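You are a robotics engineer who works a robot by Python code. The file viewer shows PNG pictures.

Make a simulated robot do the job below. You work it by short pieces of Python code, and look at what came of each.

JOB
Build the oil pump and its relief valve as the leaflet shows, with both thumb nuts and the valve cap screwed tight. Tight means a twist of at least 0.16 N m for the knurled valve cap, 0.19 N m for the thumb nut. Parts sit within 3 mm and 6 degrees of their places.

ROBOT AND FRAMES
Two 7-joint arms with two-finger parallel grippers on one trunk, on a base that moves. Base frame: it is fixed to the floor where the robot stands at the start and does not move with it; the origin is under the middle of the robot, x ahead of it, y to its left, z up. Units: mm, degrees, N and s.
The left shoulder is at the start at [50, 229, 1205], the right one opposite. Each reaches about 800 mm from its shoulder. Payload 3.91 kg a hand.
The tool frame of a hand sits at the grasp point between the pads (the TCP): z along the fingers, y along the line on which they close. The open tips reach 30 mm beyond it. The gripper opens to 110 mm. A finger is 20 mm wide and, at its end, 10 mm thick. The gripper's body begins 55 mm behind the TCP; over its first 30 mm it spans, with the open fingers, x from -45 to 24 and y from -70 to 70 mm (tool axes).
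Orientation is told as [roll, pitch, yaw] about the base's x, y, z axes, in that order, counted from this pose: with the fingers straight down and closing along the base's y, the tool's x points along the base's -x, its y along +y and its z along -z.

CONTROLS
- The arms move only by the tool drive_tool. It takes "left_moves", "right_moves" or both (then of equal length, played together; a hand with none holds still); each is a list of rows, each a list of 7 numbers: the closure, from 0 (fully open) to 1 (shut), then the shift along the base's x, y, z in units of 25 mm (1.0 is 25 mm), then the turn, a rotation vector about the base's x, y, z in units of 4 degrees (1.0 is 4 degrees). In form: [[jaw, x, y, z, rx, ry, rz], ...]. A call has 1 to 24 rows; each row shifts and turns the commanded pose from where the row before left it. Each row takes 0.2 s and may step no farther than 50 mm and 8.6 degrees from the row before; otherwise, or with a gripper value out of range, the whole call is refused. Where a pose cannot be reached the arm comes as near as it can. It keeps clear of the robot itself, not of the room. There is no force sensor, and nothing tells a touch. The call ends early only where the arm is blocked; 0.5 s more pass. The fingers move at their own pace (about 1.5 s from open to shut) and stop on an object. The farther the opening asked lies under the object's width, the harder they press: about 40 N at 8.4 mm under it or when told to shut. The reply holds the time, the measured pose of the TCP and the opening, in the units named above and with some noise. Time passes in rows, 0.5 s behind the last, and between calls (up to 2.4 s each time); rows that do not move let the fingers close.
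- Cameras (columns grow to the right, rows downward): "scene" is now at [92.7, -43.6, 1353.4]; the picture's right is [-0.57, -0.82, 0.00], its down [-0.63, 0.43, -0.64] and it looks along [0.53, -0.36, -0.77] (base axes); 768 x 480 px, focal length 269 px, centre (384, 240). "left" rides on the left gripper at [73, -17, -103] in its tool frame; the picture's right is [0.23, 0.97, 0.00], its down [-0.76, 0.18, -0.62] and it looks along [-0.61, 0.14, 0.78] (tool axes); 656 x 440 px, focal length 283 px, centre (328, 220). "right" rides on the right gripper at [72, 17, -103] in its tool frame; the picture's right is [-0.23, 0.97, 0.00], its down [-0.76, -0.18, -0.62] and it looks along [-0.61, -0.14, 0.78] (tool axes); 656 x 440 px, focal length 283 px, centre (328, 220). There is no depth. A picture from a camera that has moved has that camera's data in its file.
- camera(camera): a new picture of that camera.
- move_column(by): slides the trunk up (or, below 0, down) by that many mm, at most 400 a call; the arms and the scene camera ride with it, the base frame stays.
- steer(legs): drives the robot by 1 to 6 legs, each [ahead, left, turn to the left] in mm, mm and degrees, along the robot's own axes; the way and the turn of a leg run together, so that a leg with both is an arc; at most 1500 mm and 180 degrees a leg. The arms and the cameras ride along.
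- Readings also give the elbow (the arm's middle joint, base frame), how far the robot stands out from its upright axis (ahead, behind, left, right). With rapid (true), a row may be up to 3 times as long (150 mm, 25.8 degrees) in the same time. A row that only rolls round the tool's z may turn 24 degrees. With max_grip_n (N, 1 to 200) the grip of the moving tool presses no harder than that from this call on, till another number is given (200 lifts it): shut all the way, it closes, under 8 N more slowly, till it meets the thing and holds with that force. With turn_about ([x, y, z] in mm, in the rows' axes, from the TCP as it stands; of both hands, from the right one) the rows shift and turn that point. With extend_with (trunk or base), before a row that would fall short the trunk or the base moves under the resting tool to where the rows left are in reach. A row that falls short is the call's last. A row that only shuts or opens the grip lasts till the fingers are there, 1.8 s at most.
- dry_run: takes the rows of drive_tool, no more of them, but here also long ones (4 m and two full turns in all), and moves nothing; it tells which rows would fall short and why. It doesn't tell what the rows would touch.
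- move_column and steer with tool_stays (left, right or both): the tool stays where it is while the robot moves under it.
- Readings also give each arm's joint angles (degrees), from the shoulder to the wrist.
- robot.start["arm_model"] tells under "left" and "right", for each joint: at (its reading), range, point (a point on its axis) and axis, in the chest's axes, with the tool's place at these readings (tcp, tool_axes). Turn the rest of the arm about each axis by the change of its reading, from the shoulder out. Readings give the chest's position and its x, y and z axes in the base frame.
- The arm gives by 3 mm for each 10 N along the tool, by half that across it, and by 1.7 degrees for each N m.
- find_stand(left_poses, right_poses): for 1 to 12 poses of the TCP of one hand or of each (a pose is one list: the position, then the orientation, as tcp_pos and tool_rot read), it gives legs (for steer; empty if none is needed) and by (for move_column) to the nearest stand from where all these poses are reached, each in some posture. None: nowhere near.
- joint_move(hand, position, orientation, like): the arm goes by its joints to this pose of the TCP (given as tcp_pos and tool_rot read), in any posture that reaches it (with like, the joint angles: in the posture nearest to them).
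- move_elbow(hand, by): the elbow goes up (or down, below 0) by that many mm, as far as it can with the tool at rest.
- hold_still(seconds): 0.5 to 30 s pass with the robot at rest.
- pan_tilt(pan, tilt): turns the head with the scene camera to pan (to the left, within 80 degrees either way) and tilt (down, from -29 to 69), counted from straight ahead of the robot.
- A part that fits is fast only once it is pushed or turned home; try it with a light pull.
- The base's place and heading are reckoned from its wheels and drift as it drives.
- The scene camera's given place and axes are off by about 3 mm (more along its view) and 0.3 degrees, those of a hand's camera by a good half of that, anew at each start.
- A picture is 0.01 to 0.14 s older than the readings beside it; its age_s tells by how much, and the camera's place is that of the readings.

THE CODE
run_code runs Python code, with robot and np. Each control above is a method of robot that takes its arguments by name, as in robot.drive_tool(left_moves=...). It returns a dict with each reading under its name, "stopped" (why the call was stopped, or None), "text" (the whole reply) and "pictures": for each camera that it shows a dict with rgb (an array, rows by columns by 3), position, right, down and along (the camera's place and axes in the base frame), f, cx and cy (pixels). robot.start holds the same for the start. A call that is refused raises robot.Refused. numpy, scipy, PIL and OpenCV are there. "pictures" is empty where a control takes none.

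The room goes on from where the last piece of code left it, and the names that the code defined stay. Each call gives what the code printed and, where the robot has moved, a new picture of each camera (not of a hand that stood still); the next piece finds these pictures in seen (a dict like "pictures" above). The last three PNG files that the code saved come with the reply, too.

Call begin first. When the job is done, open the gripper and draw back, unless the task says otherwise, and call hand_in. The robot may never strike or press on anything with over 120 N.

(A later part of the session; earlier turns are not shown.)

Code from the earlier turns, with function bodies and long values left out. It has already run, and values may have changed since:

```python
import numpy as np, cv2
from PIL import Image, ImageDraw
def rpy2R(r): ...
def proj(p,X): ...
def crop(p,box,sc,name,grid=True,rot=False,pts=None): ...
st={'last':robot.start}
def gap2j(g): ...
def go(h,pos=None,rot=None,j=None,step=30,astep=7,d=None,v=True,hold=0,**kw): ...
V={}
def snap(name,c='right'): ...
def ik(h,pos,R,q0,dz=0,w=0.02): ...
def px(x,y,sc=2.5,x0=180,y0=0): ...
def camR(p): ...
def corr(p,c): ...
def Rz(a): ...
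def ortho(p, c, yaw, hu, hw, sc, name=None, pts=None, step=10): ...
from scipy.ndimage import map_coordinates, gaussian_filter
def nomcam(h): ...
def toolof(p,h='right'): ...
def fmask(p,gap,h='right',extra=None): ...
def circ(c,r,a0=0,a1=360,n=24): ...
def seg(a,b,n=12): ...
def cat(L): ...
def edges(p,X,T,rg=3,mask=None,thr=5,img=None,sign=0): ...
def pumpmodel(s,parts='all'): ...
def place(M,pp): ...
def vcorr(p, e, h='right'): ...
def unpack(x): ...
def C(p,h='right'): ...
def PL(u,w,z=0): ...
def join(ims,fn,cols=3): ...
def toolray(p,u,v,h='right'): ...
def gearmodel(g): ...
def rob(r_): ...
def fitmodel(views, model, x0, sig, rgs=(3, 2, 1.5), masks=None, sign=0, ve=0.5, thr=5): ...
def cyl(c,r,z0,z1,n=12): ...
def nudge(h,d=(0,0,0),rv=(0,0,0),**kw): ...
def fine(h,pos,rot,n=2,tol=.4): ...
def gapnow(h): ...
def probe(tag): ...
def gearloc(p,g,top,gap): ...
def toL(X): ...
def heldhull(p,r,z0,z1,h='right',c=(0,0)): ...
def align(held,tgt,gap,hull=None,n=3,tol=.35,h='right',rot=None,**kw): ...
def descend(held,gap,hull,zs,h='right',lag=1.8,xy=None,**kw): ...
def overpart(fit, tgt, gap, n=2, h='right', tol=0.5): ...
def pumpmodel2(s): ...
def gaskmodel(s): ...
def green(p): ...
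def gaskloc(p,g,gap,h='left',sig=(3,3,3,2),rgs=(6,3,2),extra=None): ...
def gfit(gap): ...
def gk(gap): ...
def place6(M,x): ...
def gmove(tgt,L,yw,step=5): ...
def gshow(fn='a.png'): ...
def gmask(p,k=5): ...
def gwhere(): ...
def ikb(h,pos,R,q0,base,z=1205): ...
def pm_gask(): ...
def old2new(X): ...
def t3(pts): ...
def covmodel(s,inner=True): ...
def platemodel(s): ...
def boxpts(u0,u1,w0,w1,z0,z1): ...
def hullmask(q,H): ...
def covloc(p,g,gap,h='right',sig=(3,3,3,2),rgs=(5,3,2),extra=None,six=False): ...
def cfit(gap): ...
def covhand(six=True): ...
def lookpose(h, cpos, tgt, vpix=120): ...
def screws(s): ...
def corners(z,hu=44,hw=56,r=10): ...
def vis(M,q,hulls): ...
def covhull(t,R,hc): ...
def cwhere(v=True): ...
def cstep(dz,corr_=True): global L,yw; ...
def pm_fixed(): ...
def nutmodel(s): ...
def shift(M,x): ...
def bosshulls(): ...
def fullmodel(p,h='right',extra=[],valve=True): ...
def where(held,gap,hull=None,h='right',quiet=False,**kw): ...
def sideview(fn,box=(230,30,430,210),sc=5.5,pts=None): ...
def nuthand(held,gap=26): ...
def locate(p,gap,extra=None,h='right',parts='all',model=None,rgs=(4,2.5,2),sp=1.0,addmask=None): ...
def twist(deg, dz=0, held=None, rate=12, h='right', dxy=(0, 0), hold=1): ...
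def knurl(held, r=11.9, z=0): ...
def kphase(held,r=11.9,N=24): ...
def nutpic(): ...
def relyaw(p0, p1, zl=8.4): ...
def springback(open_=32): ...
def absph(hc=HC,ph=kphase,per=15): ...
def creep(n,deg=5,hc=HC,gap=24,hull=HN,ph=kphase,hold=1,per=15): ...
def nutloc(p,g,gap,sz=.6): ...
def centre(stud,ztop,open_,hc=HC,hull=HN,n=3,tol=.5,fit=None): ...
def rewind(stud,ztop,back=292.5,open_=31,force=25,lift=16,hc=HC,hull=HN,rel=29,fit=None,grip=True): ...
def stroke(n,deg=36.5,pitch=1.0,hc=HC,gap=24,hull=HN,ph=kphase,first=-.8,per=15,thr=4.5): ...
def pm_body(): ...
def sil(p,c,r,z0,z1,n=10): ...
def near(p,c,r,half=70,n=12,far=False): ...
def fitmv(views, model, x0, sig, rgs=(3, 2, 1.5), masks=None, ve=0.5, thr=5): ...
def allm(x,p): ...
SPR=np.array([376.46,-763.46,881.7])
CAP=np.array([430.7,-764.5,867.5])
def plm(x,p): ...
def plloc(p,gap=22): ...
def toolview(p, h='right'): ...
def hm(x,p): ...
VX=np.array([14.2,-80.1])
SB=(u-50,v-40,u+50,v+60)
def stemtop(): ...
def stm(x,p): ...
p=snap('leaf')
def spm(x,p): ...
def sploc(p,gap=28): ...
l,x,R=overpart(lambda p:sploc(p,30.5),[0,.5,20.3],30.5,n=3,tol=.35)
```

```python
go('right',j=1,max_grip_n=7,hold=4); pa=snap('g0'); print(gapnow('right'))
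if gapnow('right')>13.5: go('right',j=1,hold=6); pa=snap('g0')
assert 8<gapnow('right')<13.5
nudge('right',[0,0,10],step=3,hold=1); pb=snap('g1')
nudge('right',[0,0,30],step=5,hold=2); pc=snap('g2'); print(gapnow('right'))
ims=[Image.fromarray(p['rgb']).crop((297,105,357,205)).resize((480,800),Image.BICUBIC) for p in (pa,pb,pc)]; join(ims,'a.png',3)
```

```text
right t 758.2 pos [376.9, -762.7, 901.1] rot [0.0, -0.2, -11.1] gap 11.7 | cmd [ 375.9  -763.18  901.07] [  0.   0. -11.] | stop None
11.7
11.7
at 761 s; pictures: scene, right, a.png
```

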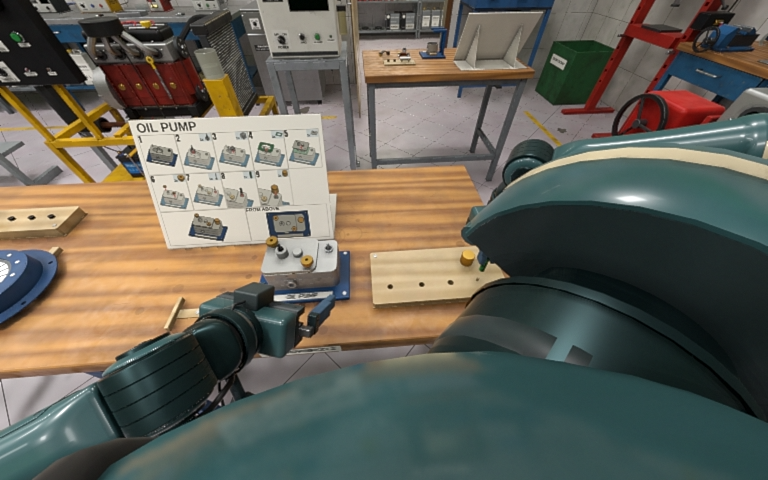

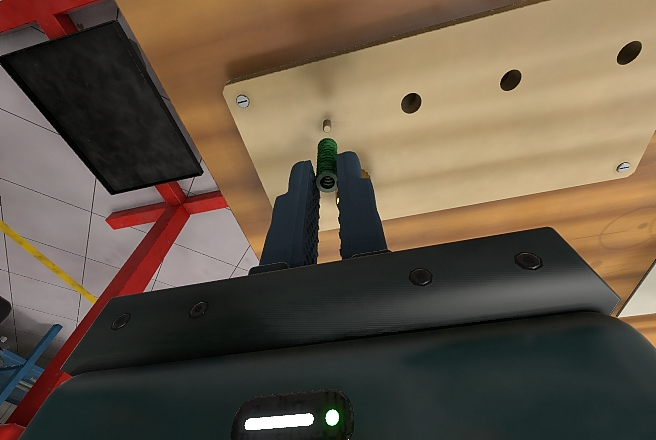

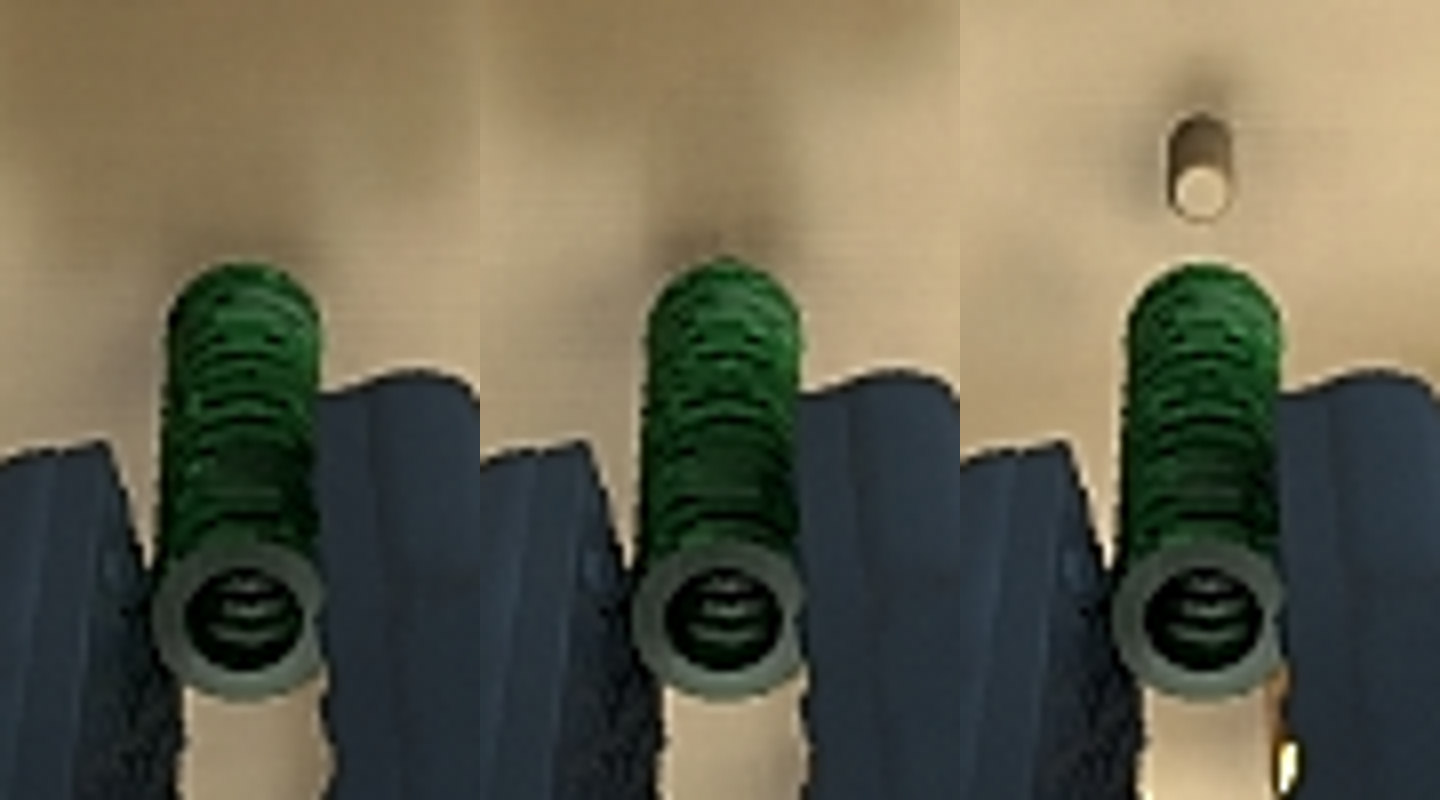

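```python
def springinhand(p):
    tv=toolview(p)
    a=fitmv([tv],lambda x,p:cat([circ(x[:3],3.62,n=12),near(p,x[:3],6.04,50,8,True)]),[0,.5,-20.95],[1,1,.2],ve=0)
    b=fitmv([tv],lambda x,p:near(p,[x[0],x[1],a[2]-41.5],6.04,75,12),[0,.5],[1,1],ve=0)
    return np.array([-a[0],a[1],-a[2]]),np.array([-b[0],b[1],41.5-a[2]])
for n in ('g0','g1','g2'): print(springinhand(V[n]))
HS=springinhand(V['g2'])[1]; HSL=[(7,20,64)]
go('right',[420,-690,1000],step=15,v=False)
go('right',PL(*VX,22.4+25+HS[2]),step=20,hold=2)
SX=np.array([14.3,-80.05])
L=align(HS,[*SX,36],12,HSL,n=1,rot=rpy2R([0,0,-11]))
L=align(HS,[*SX,27],12,HSL,n=3,rot=rpy2R([0,0,-11]),tol=.3); print(springinhand(V['cur']),st['last']['right_joint angles'])
q=C(st['q'])
crop(q,(297,110,357,200),10,'b.png',pts=np.r_[circ(PL(*VX,8.1),7.4)[0],near(q,PL(*L),6,70,10)[0]])
sideview('a.png',SB,9,pts=[PL(*L),PL(*SX,22.4)]);
```

```text
(array([-0.14,  0.54, 20.93]), array([ 0.06,  0.56, 62.43]))
(array([-0.13,  0.51, 20.93]), array([ 0.  ,  0.59, 62.43]))
(array([-0.13,  0.52, 20.93]), array([ 0.01,  0.57, 62.43]))
right t 766.0 pos [512.7, -459.1, 998.5] rot [0.0, -0.2, -11.1] gap 11.7 | cmd [ 511.93 -460.05  999.19] [  0.   0. -11.] | stop None
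  part [ 13.65 -79.52  46.56] rot [  0.09  -0.17 -11.11] cmd-act [0.72 0.09 0.85] dyaw 0.11 (150, 0.51)
  part [ 14.31 -80.53  36.61] rot [  0.14  -0.19 -11.09] cmd-act [0.91 0.72 0.24] dyaw 0.21 (154, 0.49)
  part [ 14.3  -80.53  36.62] rot [  0.14  -0.19 -11.1 ] cmd-act [0.92 0.72 0.23] dyaw 0.21 (153, 0.5)
  part [ 15.37 -80.73  26.47] rot [  0.06  -0.11 -11.1 ] cmd-act [-0.03  1.47  0.76] dyaw 0.31 (146, 0.47)
  part [ 14.61 -80.65  27.94] rot [ -0.36   0.42 -11.06] cmd-act [-0.79  1.68 -0.19] dyaw 0.37 (148, 0.48)
  part [ 13.91 -79.39  26.83] rot [  0.06  -0.19 -10.63] cmd-act [-0.19  1.08 -0.02] dyaw 0.0 (150, 0.48)
(array([-0.18,  0.51, 20.94]), array([-0.29,  0.37, 62.44])) [75.1, 53.4, -78.0, 106.5, -98.5, 92.5, -88.6]
at 770 s; pictures: scene, right, b.png, a.png
```

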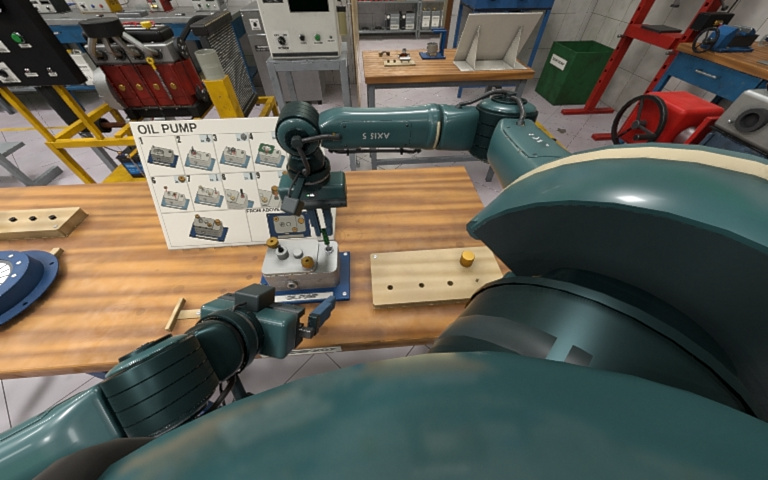

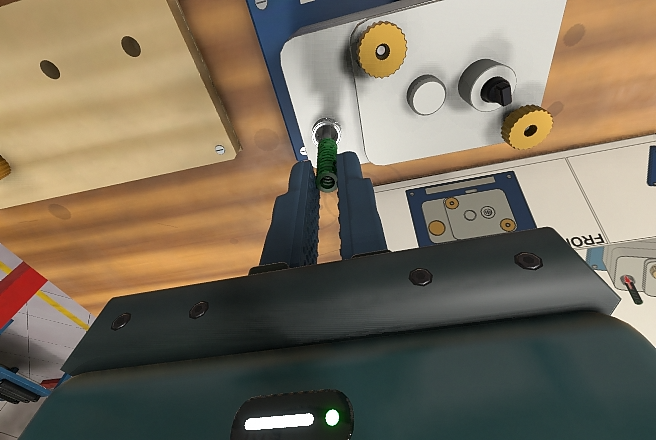

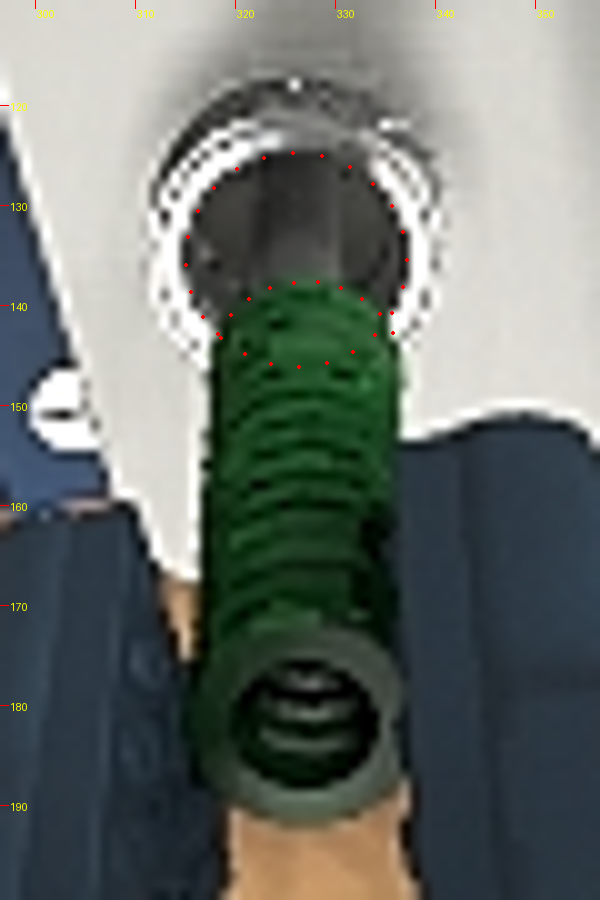

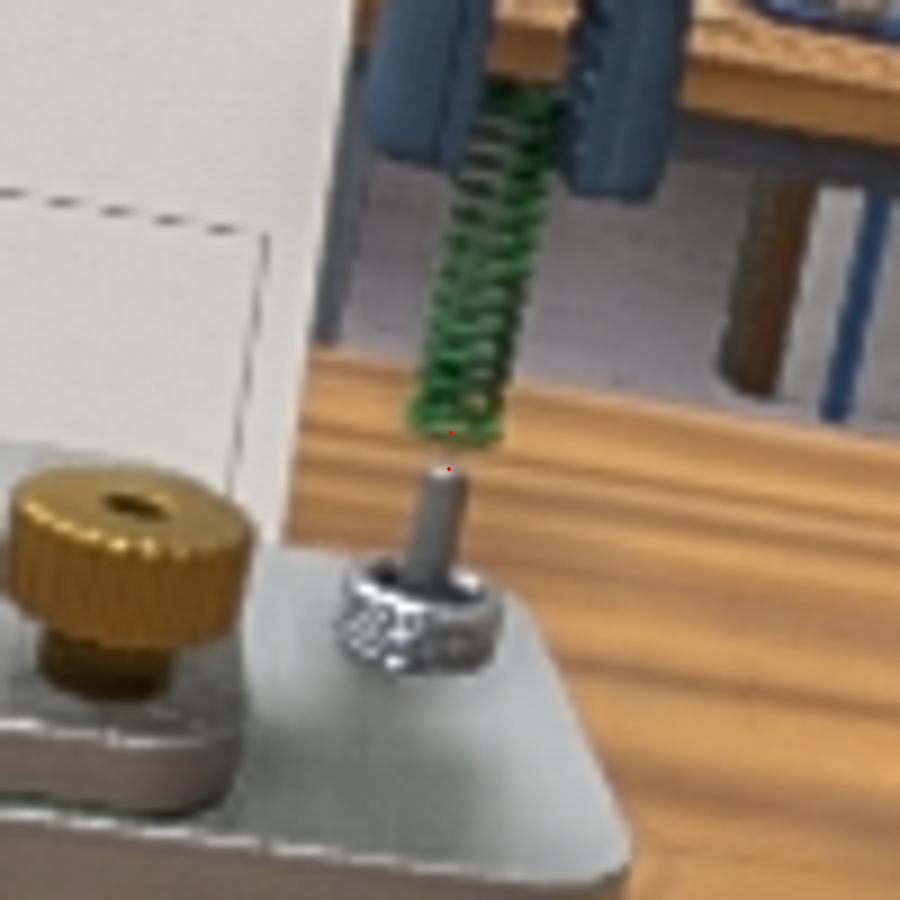

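```python
for zs in ([24],[21.5],[19],[15],[11]):
    ok=descend(HS,12,HSL,zs,xy=SX,lag=1.3,quiet=True); L,R=where(HS,12,HSL); a,b=springinhand(V['cur']); print(ok,a,b)
    if not ok or abs(a[2]-20.93)>.5 or np.linalg.norm(b[:2]-HS[:2])>1.2: break
q=C(st['q'])
crop(q,(297,110,357,200),10,'b.png')
sideview('a.png',SB,9,pts=[PL(*L),PL(*SX,22.4)]);
```

```text
part [ 14.09 -79.11  24.53] rot [  0.07  -0.18 -10.59] cmd-act [-0.15  0.41 -0.54] dyaw -0.04 (149, 0.45)
True [-0.19  0.49 20.93] [-0.3   0.48 62.43]
  part [ 14.09 -80.01  21.64] rot [  0.13  -0.13 -10.58] cmd-act [-0.07  0.82 -0.69] dyaw -0.05 (148, 0.47)
True [-0.18  0.47 20.93] [-0.3   0.56 62.43]
  part [ 14.16 -80.42  19.  ] rot [  0.08  -0.13 -10.6 ] cmd-act [-0.14  1.18 -0.7 ] dyaw -0.03 (148, 0.51)
True [-0.18  0.49 20.94] [-0.42  0.74 62.44]
  part [ 14.66 -80.26  14.49] rot [  0.05  -0.16 -10.63] cmd-act [-0.62  0.98 -0.19] dyaw -0.0 (144, 0.49)
True [-0.17  0.49 20.94] [-0.36  0.36 62.44]
  part [ 14.11 -80.13  10.97] rot [  0.    -0.13 -10.61] cmd-act [-0.31  0.93 -0.16] dyaw -0.02 (144, 0.51)
True [-0.17  0.47 20.94] [-0.47 -0.11 62.44]
at 774 s; pictures: scene, right, b.png, a.png
```

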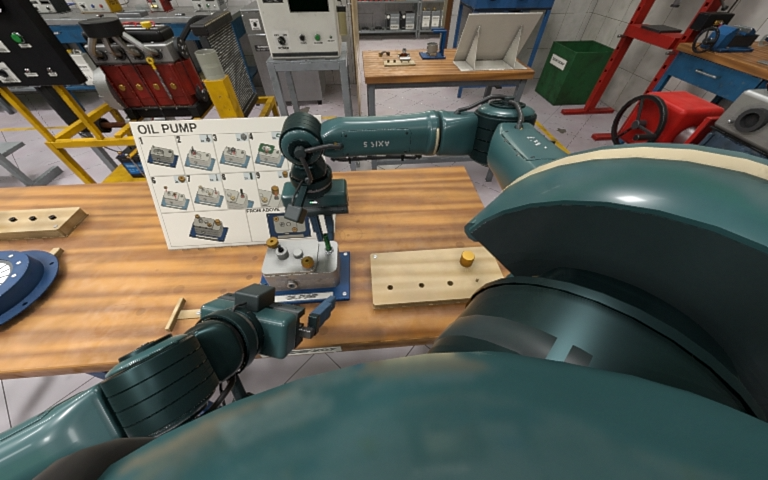

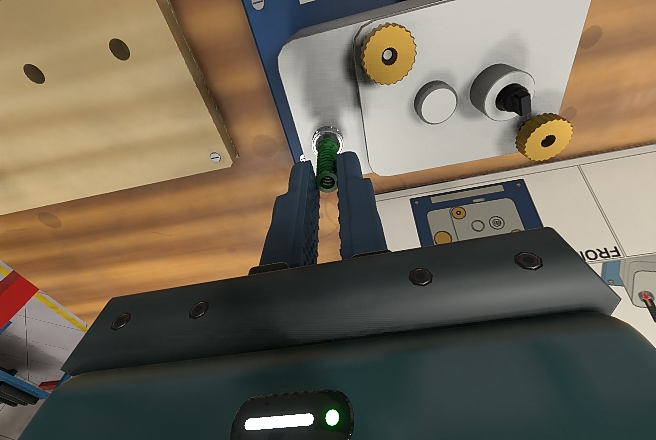

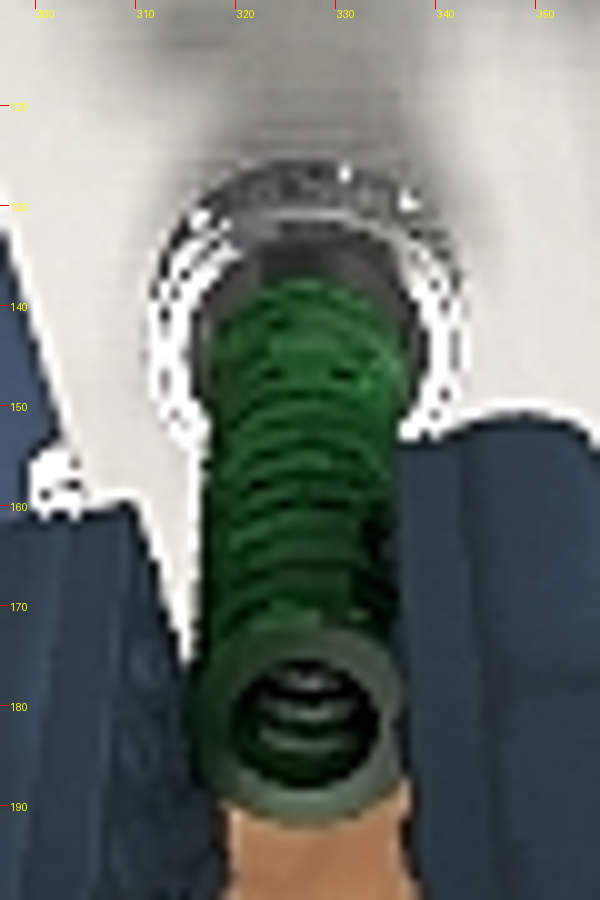

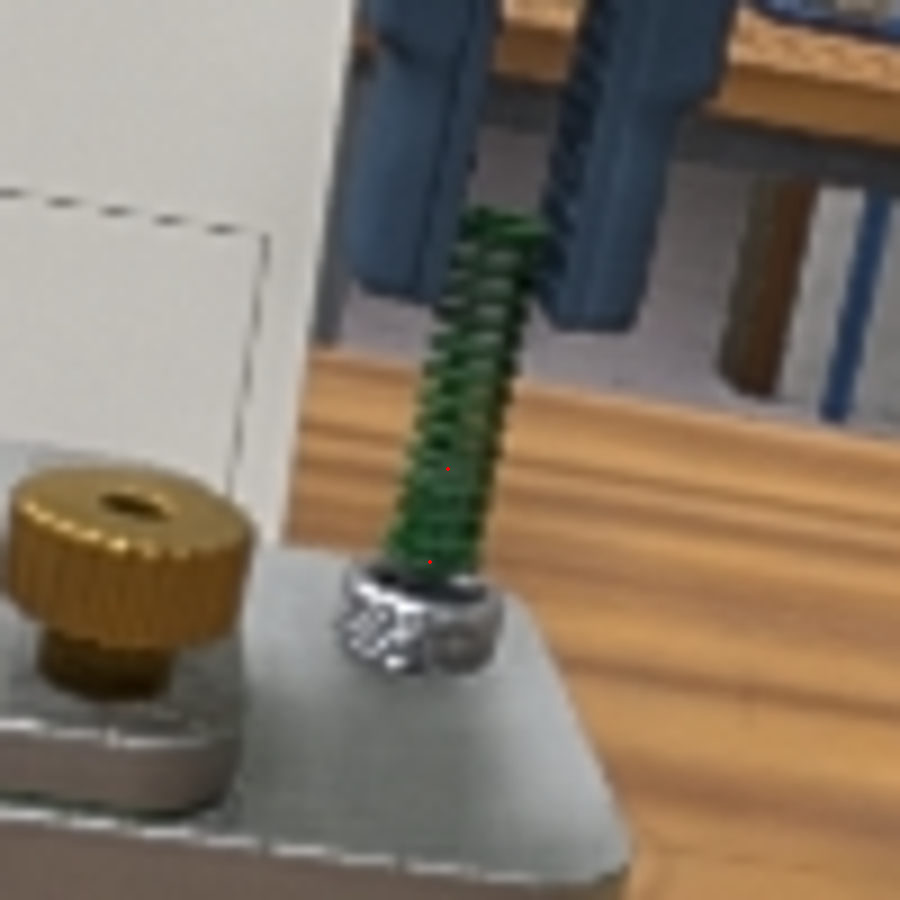

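```python
for zs in ([8,5],[1,-4],[-9,-14],[-18,-21]):
    ok=descend(HS,12,HSL,zs,xy=SX,lag=1.3,quiet=True); L,R=where(HS,12,HSL); a,b=springinhand(V['cur']); print(ok,a)
    if not ok or abs(a[2]-20.93)>.5 or np.linalg.norm(a[:2]-[-.17,.5])>.5: break
q=C(st['q'])
crop(q,(297,120,357,210),10,'b.png')
sideview('a.png',SB,9);
```

```text
part [ 14.62 -80.44   5.5 ] rot [  0.08  -0.15 -10.59] cmd-act [-0.39  1.25 -0.66] dyaw -0.04 (140, 0.52)
True [-0.15  0.49 20.94]
  part [ 14.46 -80.11  -4.78] rot [  0.02  -0.19 -10.61] cmd-act [-0.55  1.49  0.12] dyaw -0.02 (139, 0.54)
True [-0.09  0.48 20.95]
  part [ 14.57 -79.64 -13.15] rot [  0.04  -0.16 -10.61] cmd-act [-0.68  1.05 -0.73] dyaw -0.02 (140, 0.54)
True [-0.07  0.66 20.95]
  part [ 14.15 -79.81 -21.29] rot [  0.02  -0.13 -10.59] cmd-act [-0.24  1.25 -0.44] dyaw -0.04 (135, 0.57)
True [ 0.06  0.58 20.95]
at 780 s; pictures: scene, right, b.png, a.png
```

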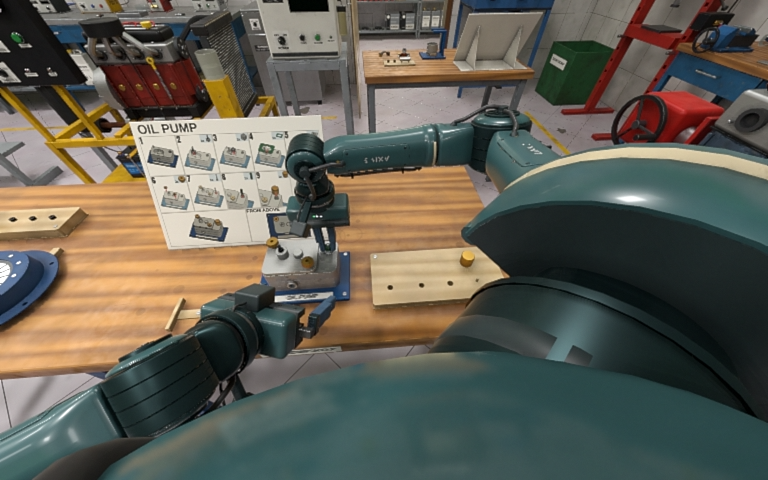

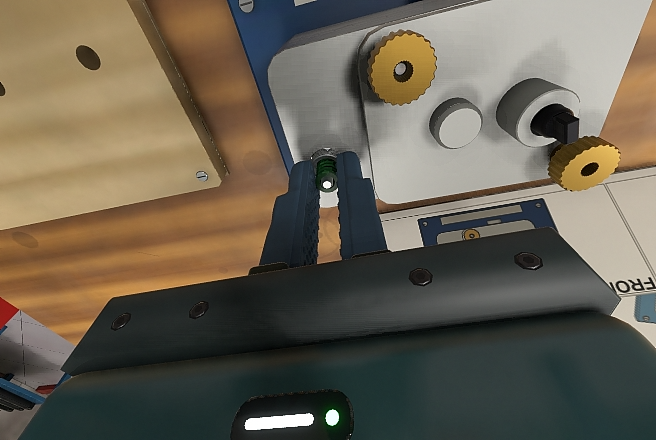

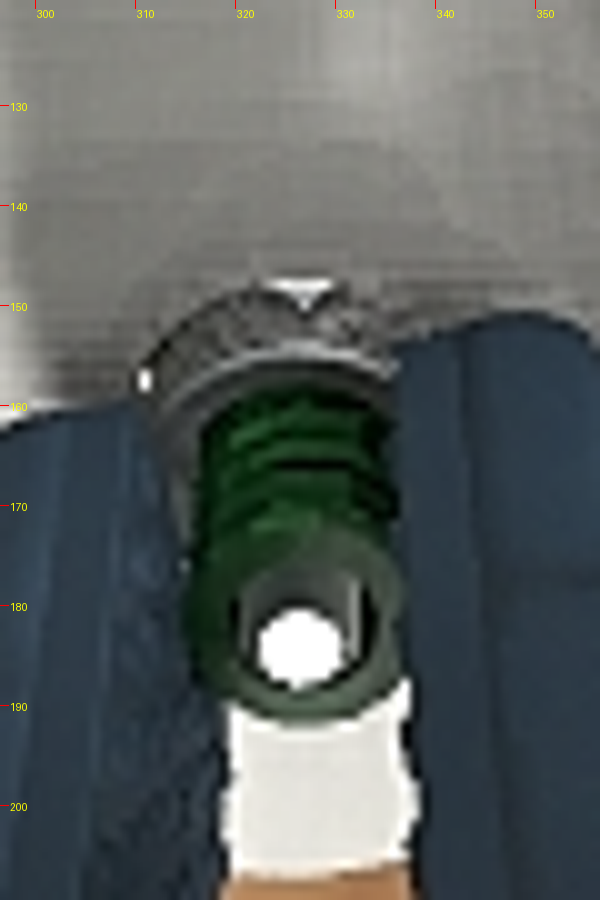

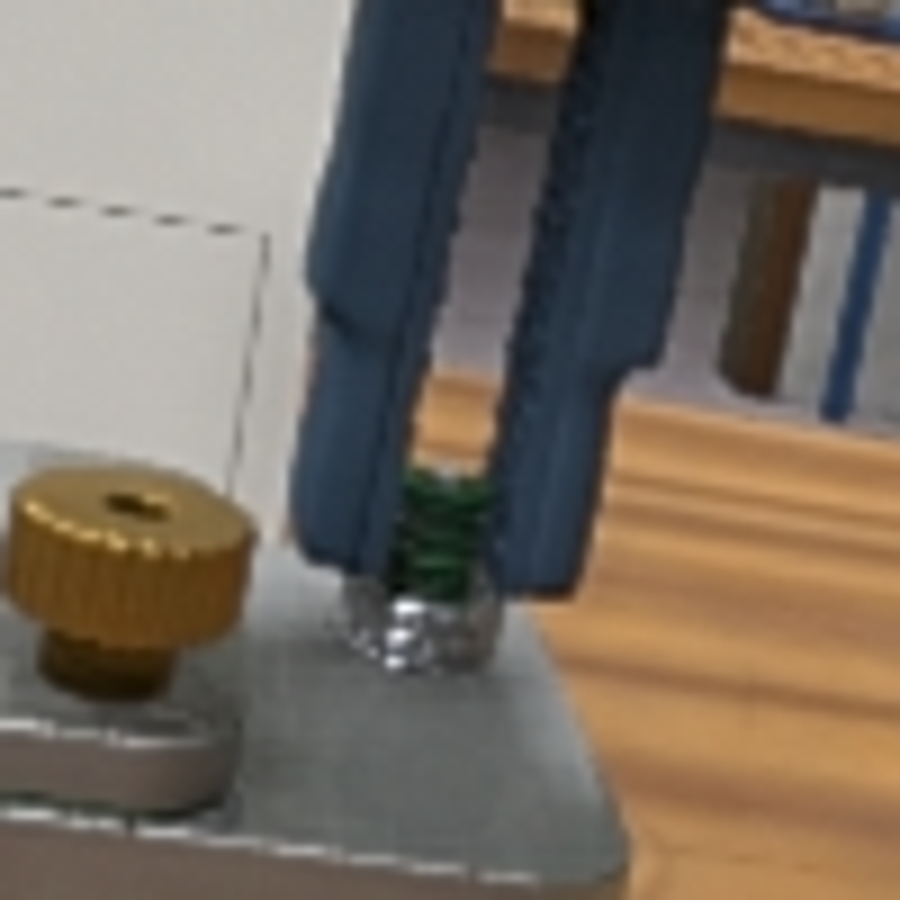

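```python
nudge('right',[0,0,-1.6],hold=1); where(HS,12,HSL)
go('right',j=gap2j(24),v=False,hold=2)
nudge('right',[0,0,15],step=4); nudge('right',[0,0,12],step=8,hold=1)
L,R=where([0,.5,30],24); q=C(st['q'])
x=fitmv([q],lambda x,p:cat([near(p,PL(*SX,x[0]),6.04,70,10,True),near(p,PL(*SX,x[0]),3.62,50,6)]),[19],[3],ve=0); print('spring top',x,st['fit'][:2])
x2=fitmv([q],lambda x,p:circ(PL(*SX,x[0]),2.2,n=10),[22.4],[3],ve=0,rgs=(1.5,1.2)); print('stem top',x2,st['fit'][:2])
crop(q,(297,115,357,205),10,'b.png',pts=near(q,PL(*SX,x[0]),6.04,70,10,True)[0])
sideview('a.png',SB,9,pts=[PL(*VX,z) for z in (8.1,19,22.4)]);
```

```text
part [ 14.12 -79.93 -23.28] rot [  0.02  -0.08 -10.6 ] cmd-act [-0.27  1.36 -0.05] dyaw -0.03 (132, 0.57)
  part [ 13.92 -79.65  35.91] rot [  0.04  -0.13 -10.61] cmd-act [-0.08  1.    0.19] dyaw -0.03 (142, 0.54)
spring top [16.92] (np.int64(16), np.float64(0.30698923550320584))
stem top [22.22] (np.int64(10), np.float64(0.3653473096930543))
at 783 s; pictures: scene, right, b.png, a.png
```

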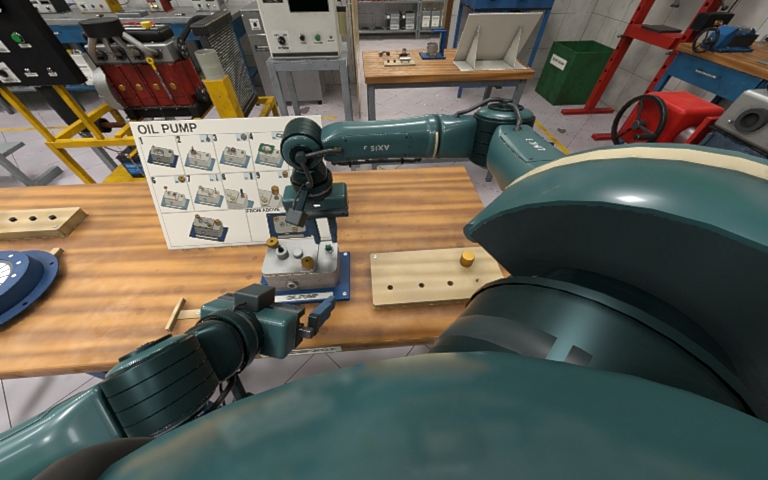

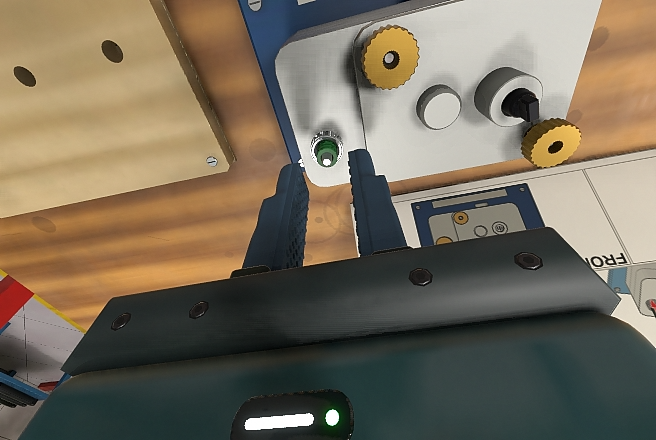

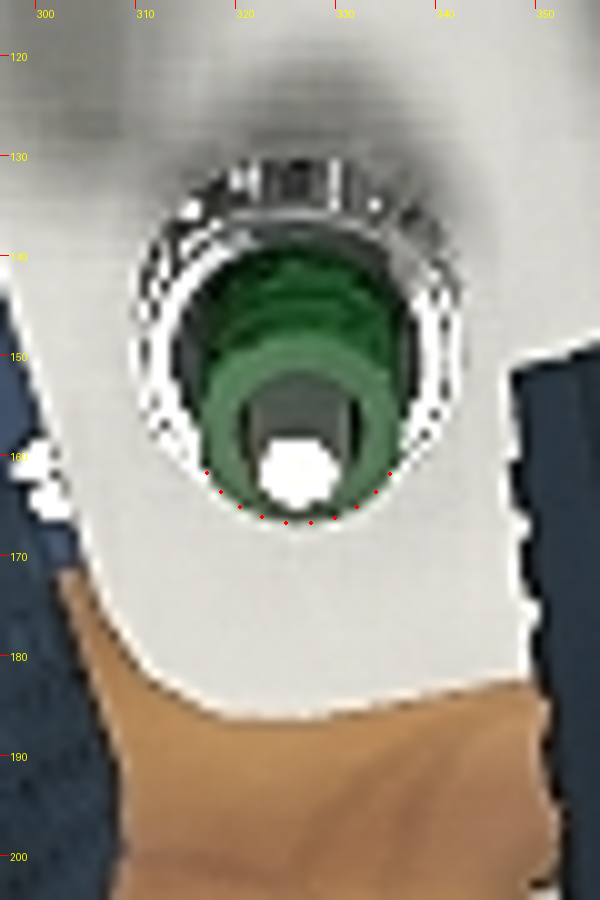

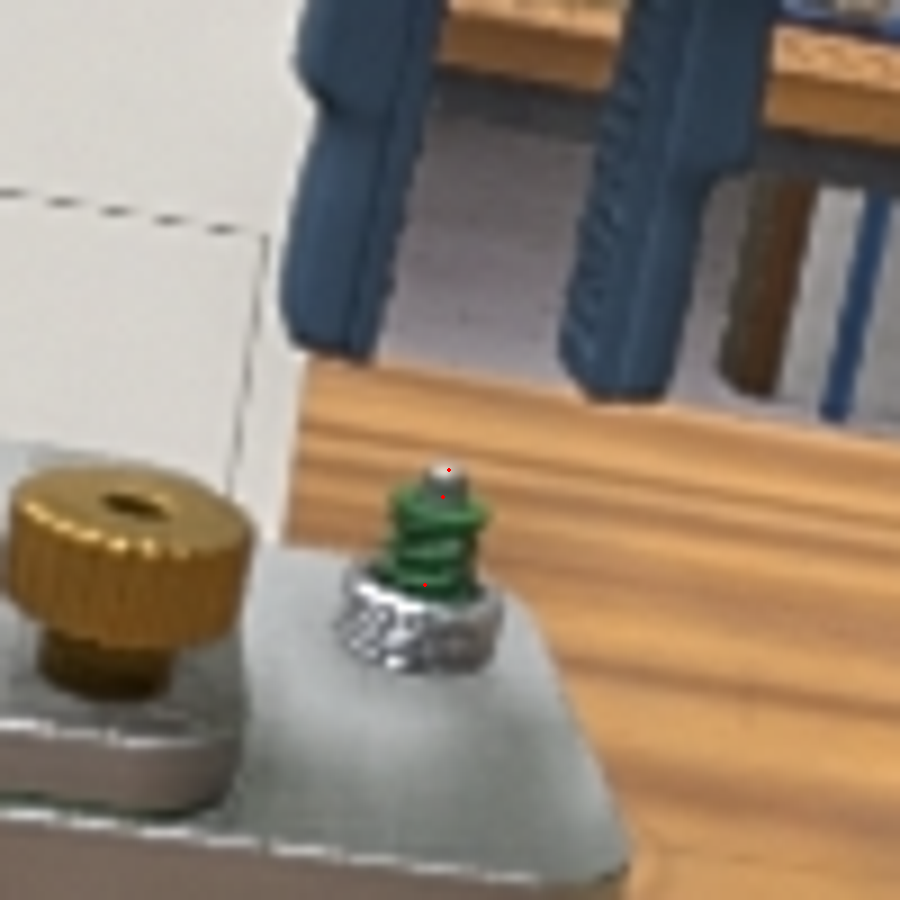

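```python
go('right',PL(*VX,100),j=gap2j(44),v=False)
go('right',[450,-690,990],[0,0,-11],step=25,v=False)
def capm(x,p):
    c=x[:3]
    return cat([circ(c,13.8,n=32),near(p,c-[0,0,27.7],14.45,60,12)])
def caploc(p,g=None,gap=44): return fitmv([C(p)],capm,CAP if g is None else g,[3,3,.5],rgs=(4,2,1.5),masks=[fmask(p,gap)],ve=0)
go('right',CAP+[0,0,48],[0,0,-11],step=20,hold=3)
l,x,R=overpart(caploc,[0,.5,38],44,n=2)
crop(C(V['cur']),(260,90,400,220),7,'a.png',pts=capm(x,C(V['cur']))[0]); print(st['last']['right_joint angles'])
```

```text
right t 788.4 pos [430.3, -766.1, 915.4] rot [0.0, -0.2, -11.0] gap 43.9 | cmd [ 430.7 -764.5  915.5] [  0.   0. -11.] | stop None
  in tool [ 0.26  1.55 48.48] world [ 430.79 -763.11  867.86] rot [  0.1   -0.28 -11.03] (np.int64(44), np.float64(0.3355435113472041))
  in tool [ 0.32  0.26 38.19] world [ 430.38 -763.99  867.39] rot [  0.03  -0.07 -10.83] (np.int64(44), np.float64(0.3307792730749905))
[60.5, 110.5, -91.5, 125.0, -99.1, 60.2, -123.3]
at 789 s; pictures: scene, right, a.png
```

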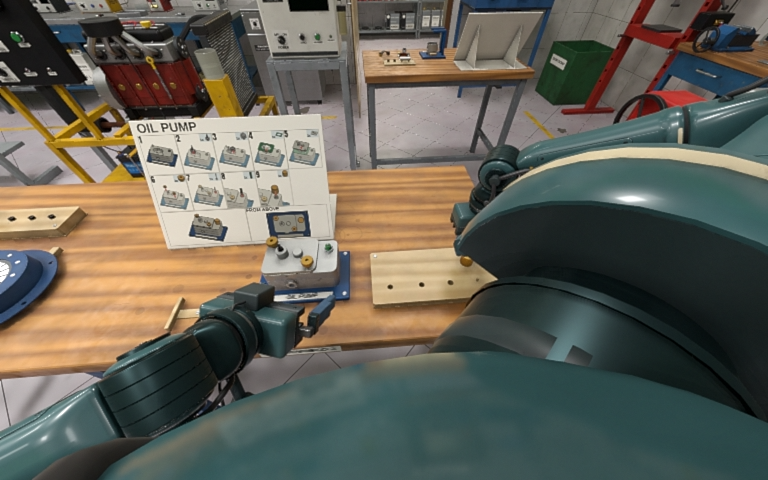

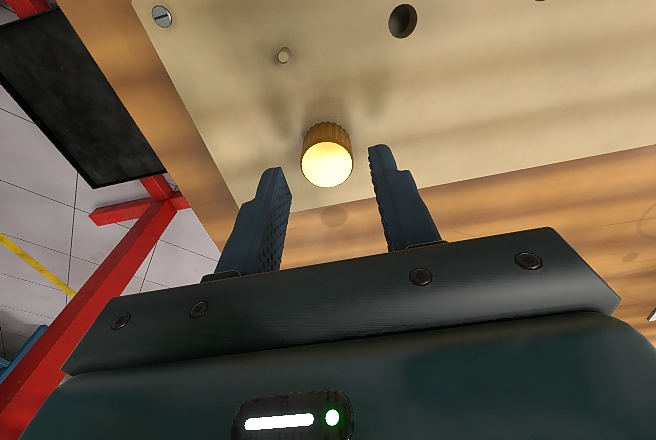

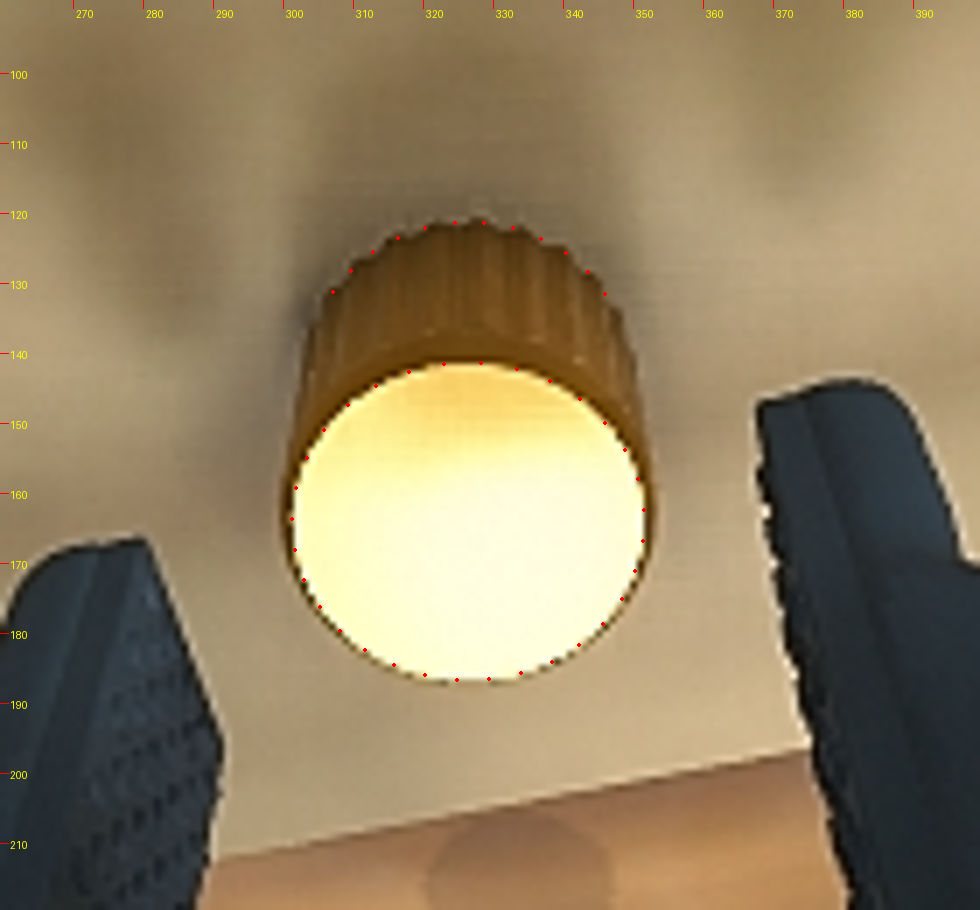

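```python
nudge('right',toolof(V['cur'])[1]@np.array([.3,-.2,22]),step=5,hold=2)
l,x,R=overpart(caploc,[0,.5,16],44,n=3,tol=.35)
def capsig(p,hc,r=14.6,z=27.5,half=50):
    t,R=toolof(p); a=np.radians(np.arange(-half,half,.5))
    X=t+(np.array(hc)+np.c_[r*np.cos(a),r*np.sin(a),0*a+z])@R.T; uv=proj(C(p),X)
    g=map_coordinates(p['rgb'].astype(float).mean(-1),[uv[:,1],uv[:,0]],order=1); return a,(g-gaussian_filter(g,20))*np.hanning(len(g))
for z in (27.5,20,14):
    a,g=capsig(V['cur'],l,z=z); print(z,[(N,round(float(abs((g*np.exp(1j*N*a)).mean())),2)) for N in range(16,41,2)])
crop(C(V['cur']),(270,110,390,230),8,'a.png'); print(st['last']['right_joint angles'])
```

```text
in tool [ 0.01 -0.19 17.3 ] world [ 429.85 -763.71  868.29] rot [  0.12  -0.17 -10.97] (np.int64(44), np.float64(0.4679796411322734))
  in tool [ 1.49 -0.27 14.78] world [ 431.03 -763.99  867.29] rot [  0.13  -0.16 -11.04] (np.int64(42), np.float64(0.44100362445729296))
  in tool [-0.63  0.3  15.62] world [ 430.15 -763.85  867.81] rot [  0.05  -0.18 -11.  ] (np.int64(44), np.float64(0.40689277797952234))
  in tool [-0.54  0.45 16.07] world [ 430.56 -763.6   867.34] rot [  0.05  -0.17 -11.01] (np.int64(44), np.float64(0.40818073903787644))
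27.5 [(16, 0.67), (18, 0.57), (20, 1.83), (22, 3.87), (24, 5.0), (26, 4.29), (28, 2.33), (30, 0.6), (32, 0.6), (34, 0.65), (36, 0.54), (38, 0.48), (40, 0.4)]
20 [(16, 0.06), (18, 0.25), (20, 0.58), (22, 0.74), (24, 0.52), (26, 0.22), (28, 0.33), (30, 0.31), (32, 0.16), (34, 0.06), (36, 0.08), (38, 0.09), (40, 0.08)]
14 [(16, 0.08), (18, 0.17), (20, 0.44), (22, 0.52), (24, 0.28), (26, 0.19), (28, 0.39), (30, 0.31), (32, 0.14), (34, 0.12), (36, 0.07), (38, 0.1), (40, 0.14)]
[61.5, 108.1, -96.3, 123.3, -102.2, 57.1, -121.8]
at 793 s; pictures: scene, right, a.png
```

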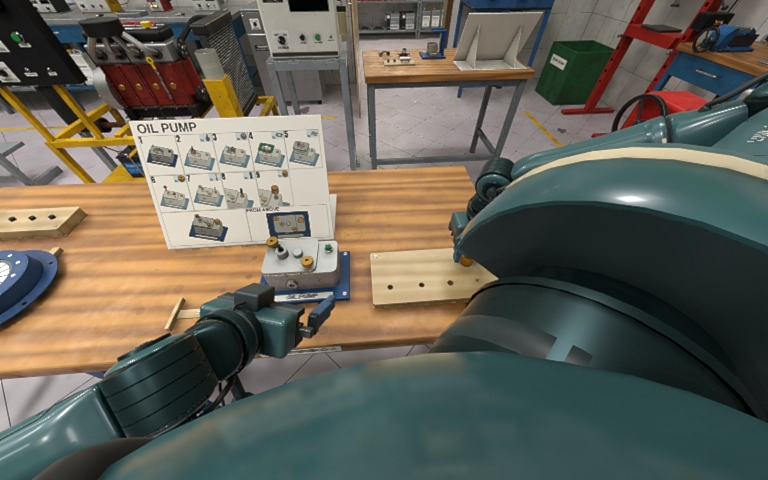

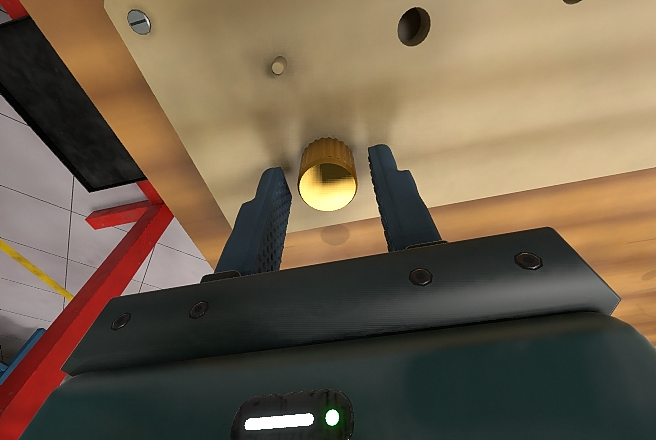

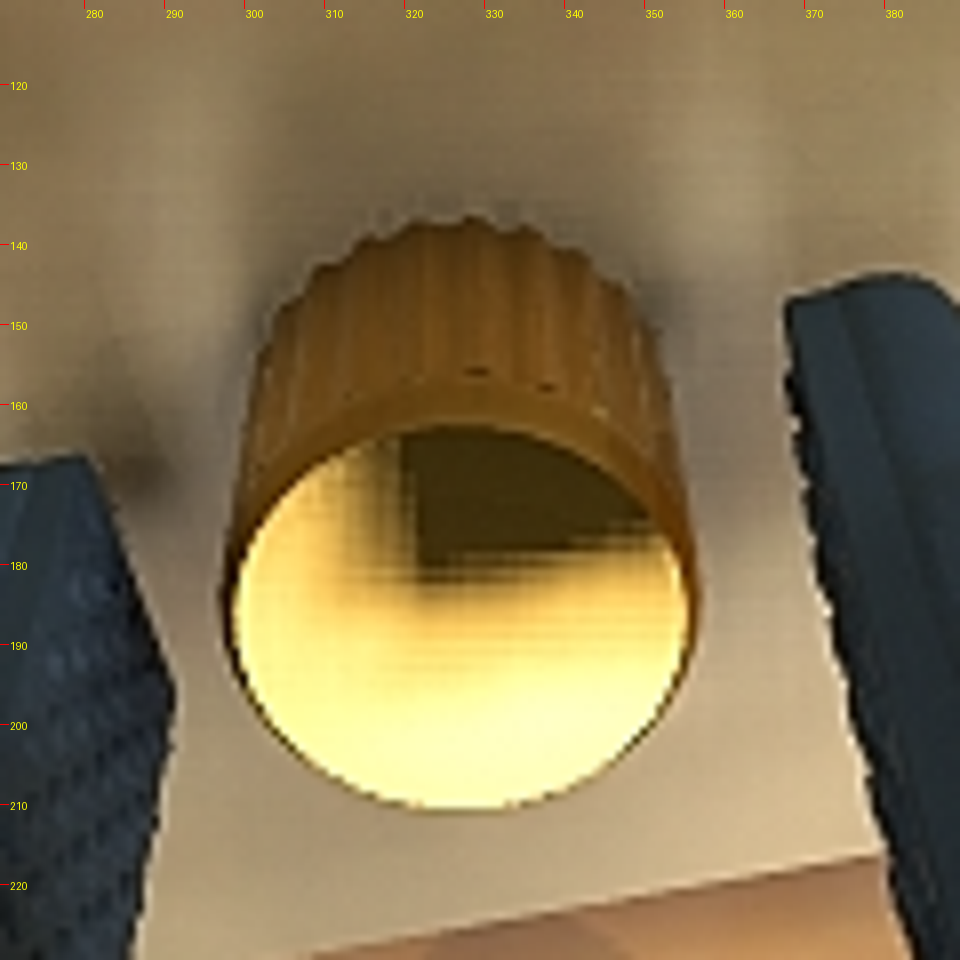

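```python
go('right',j=1,max_grip_n=25,hold=3); pa=snap('g0')
nudge('right',[0,0,10],step=3,hold=1)
nudge('right',[0,0,30],step=6,hold=2); pc=snap('g2'); print(gapnow('right'))
def capinhand(p,z0=16.0,sz=.3,gap=28):
    tv=toolview(p)
    a=fitmv([tv],lambda x,p:cat([near(p,x[:3],13.8,50,12),near(p,x[:3],13.8,50,12,True)]),[0,.5,-z0],[1,1,sz],ve=0); f1=st['fit'][:2]
    b=fitmv([tv],lambda x,p:near(p,[x[0],x[1],a[2]-27.7],14.45,45,16),[0,.5],[1,1],ve=0)
    return np.array([-a[0],a[1],-a[2]]),np.array([-b[0],b[1],27.7-a[2]])
for n in ('cur','g0','g2'): print(capinhand(V[n]))
ims=[Image.fromarray(p['rgb']).crop((287,120,367,220)).resize((640,800),Image.BICUBIC) for p in (pa,pc)]; join(ims,'a.png',2)
```

```text
right t 794.8 pos [429.6, -766.3, 883.9] rot [0.0, -0.2, -11.0] gap 29.2 | cmd [ 429.22 -765.    883.32] [  0.   0. -11.] | stop None
29.2
(array([-0.6 ,  0.38, 16.12]), array([-0.42,  0.42, 43.82]))
(array([-0.78,  0.52, 16.04]), array([-0.49,  0.56, 43.74]))
(array([-0.83,  0.57, 16.06]), array([-0.52,  0.51, 43.76]))
at 798 s; pictures: scene, right, a.png
```

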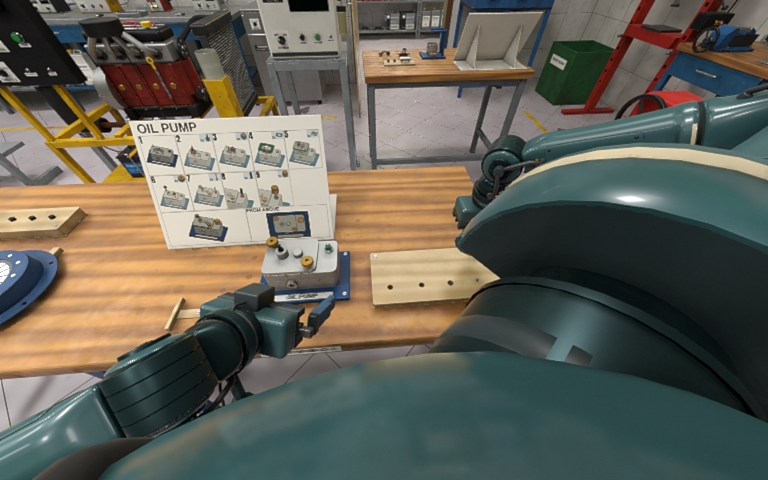

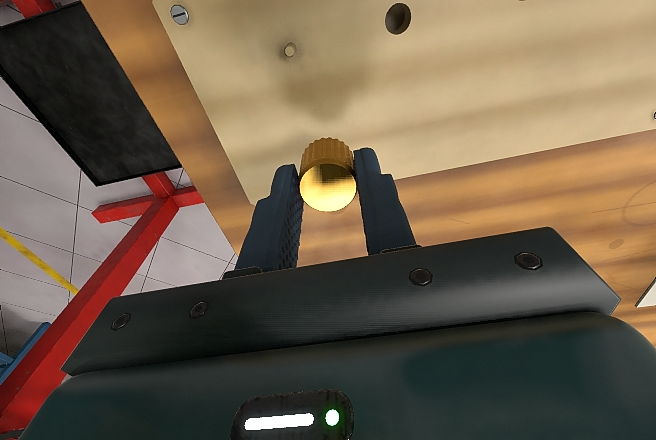

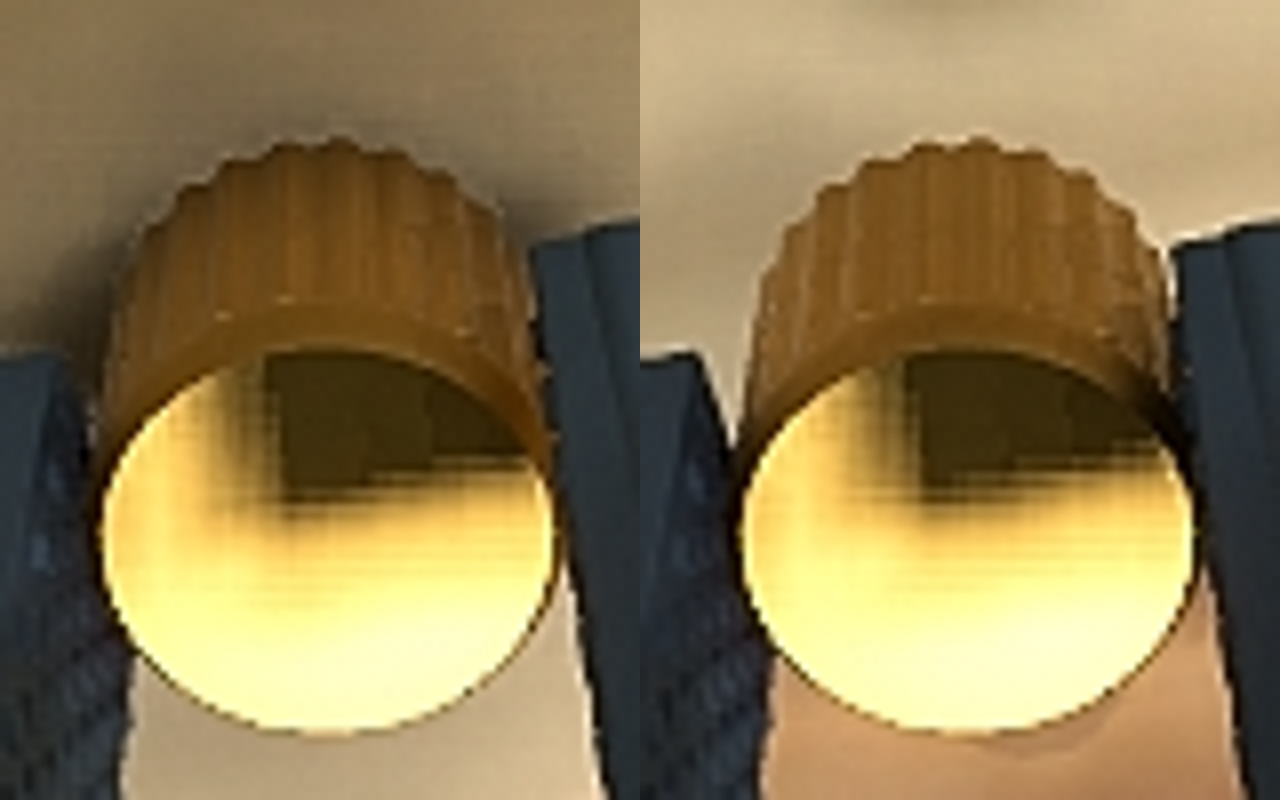

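```python
HB=np.array([-.55,.52,43.75]); HCL=[(15.3,15,45)]
go('right',[450,-690,990],step=20,v=False)
go('right',PL(*VX,50+HB[2]),step=22,v=False)
go('right',rot=[0,0,58],astep=8,hold=3)
print(st['last']['right_joint angles'])
R58=rpy2R([0,0,58])
L=align(HB,[*VX,30],29,HCL,n=2,rot=R58,tol=.35); print(capinhand(V['cur']),st['last']['right_joint angles'])
q=C(st['q'])
crop(q,(277,100,377,220),7,'b.png',pts=np.r_[circ(PL(*VX,8.1),9.5)[0],near(q,PL(*L),14.45,70,10)[0]])
sideview('a.png',SB,9,pts=[PL(*L),PL(*SX,22.4)]);
```

```text
right t 804.3 pos [513.1, -460.0, 983.7] rot [0.3, -0.1, 57.6] gap 29.2 | cmd [ 511.93 -460.05  983.11] [ 0.  0. 58.] | stop None
[76.5, 53.8, -78.5, 106.7, -97.3, 92.6, -157.0]
  part [ 14.89 -80.45  51.46] rot [ 0.23 -0.2  57.85] cmd-act [-1.09  1.25 -1.46] dyaw 0.15 (142, 0.56)
  part [ 14.12 -80.27  29.39] rot [-0.34  0.09 58.29] cmd-act [-0.79  1.27 -0.85] dyaw -0.14 (135, 0.64)
  part [ 14.82 -80.54  31.09] rot [ 0.13  0.17 57.77] cmd-act [-1.55  1.63 -1.94] dyaw 0.08 (137, 0.61)
(array([-0.7 ,  0.57, 15.89]), array([-0.28,  0.5 , 43.59])) [74.5, 53.4, -79.6, 105.9, -99.2, 90.7, -157.2]
at 806 s; pictures: scene, right, b.png, a.png
```

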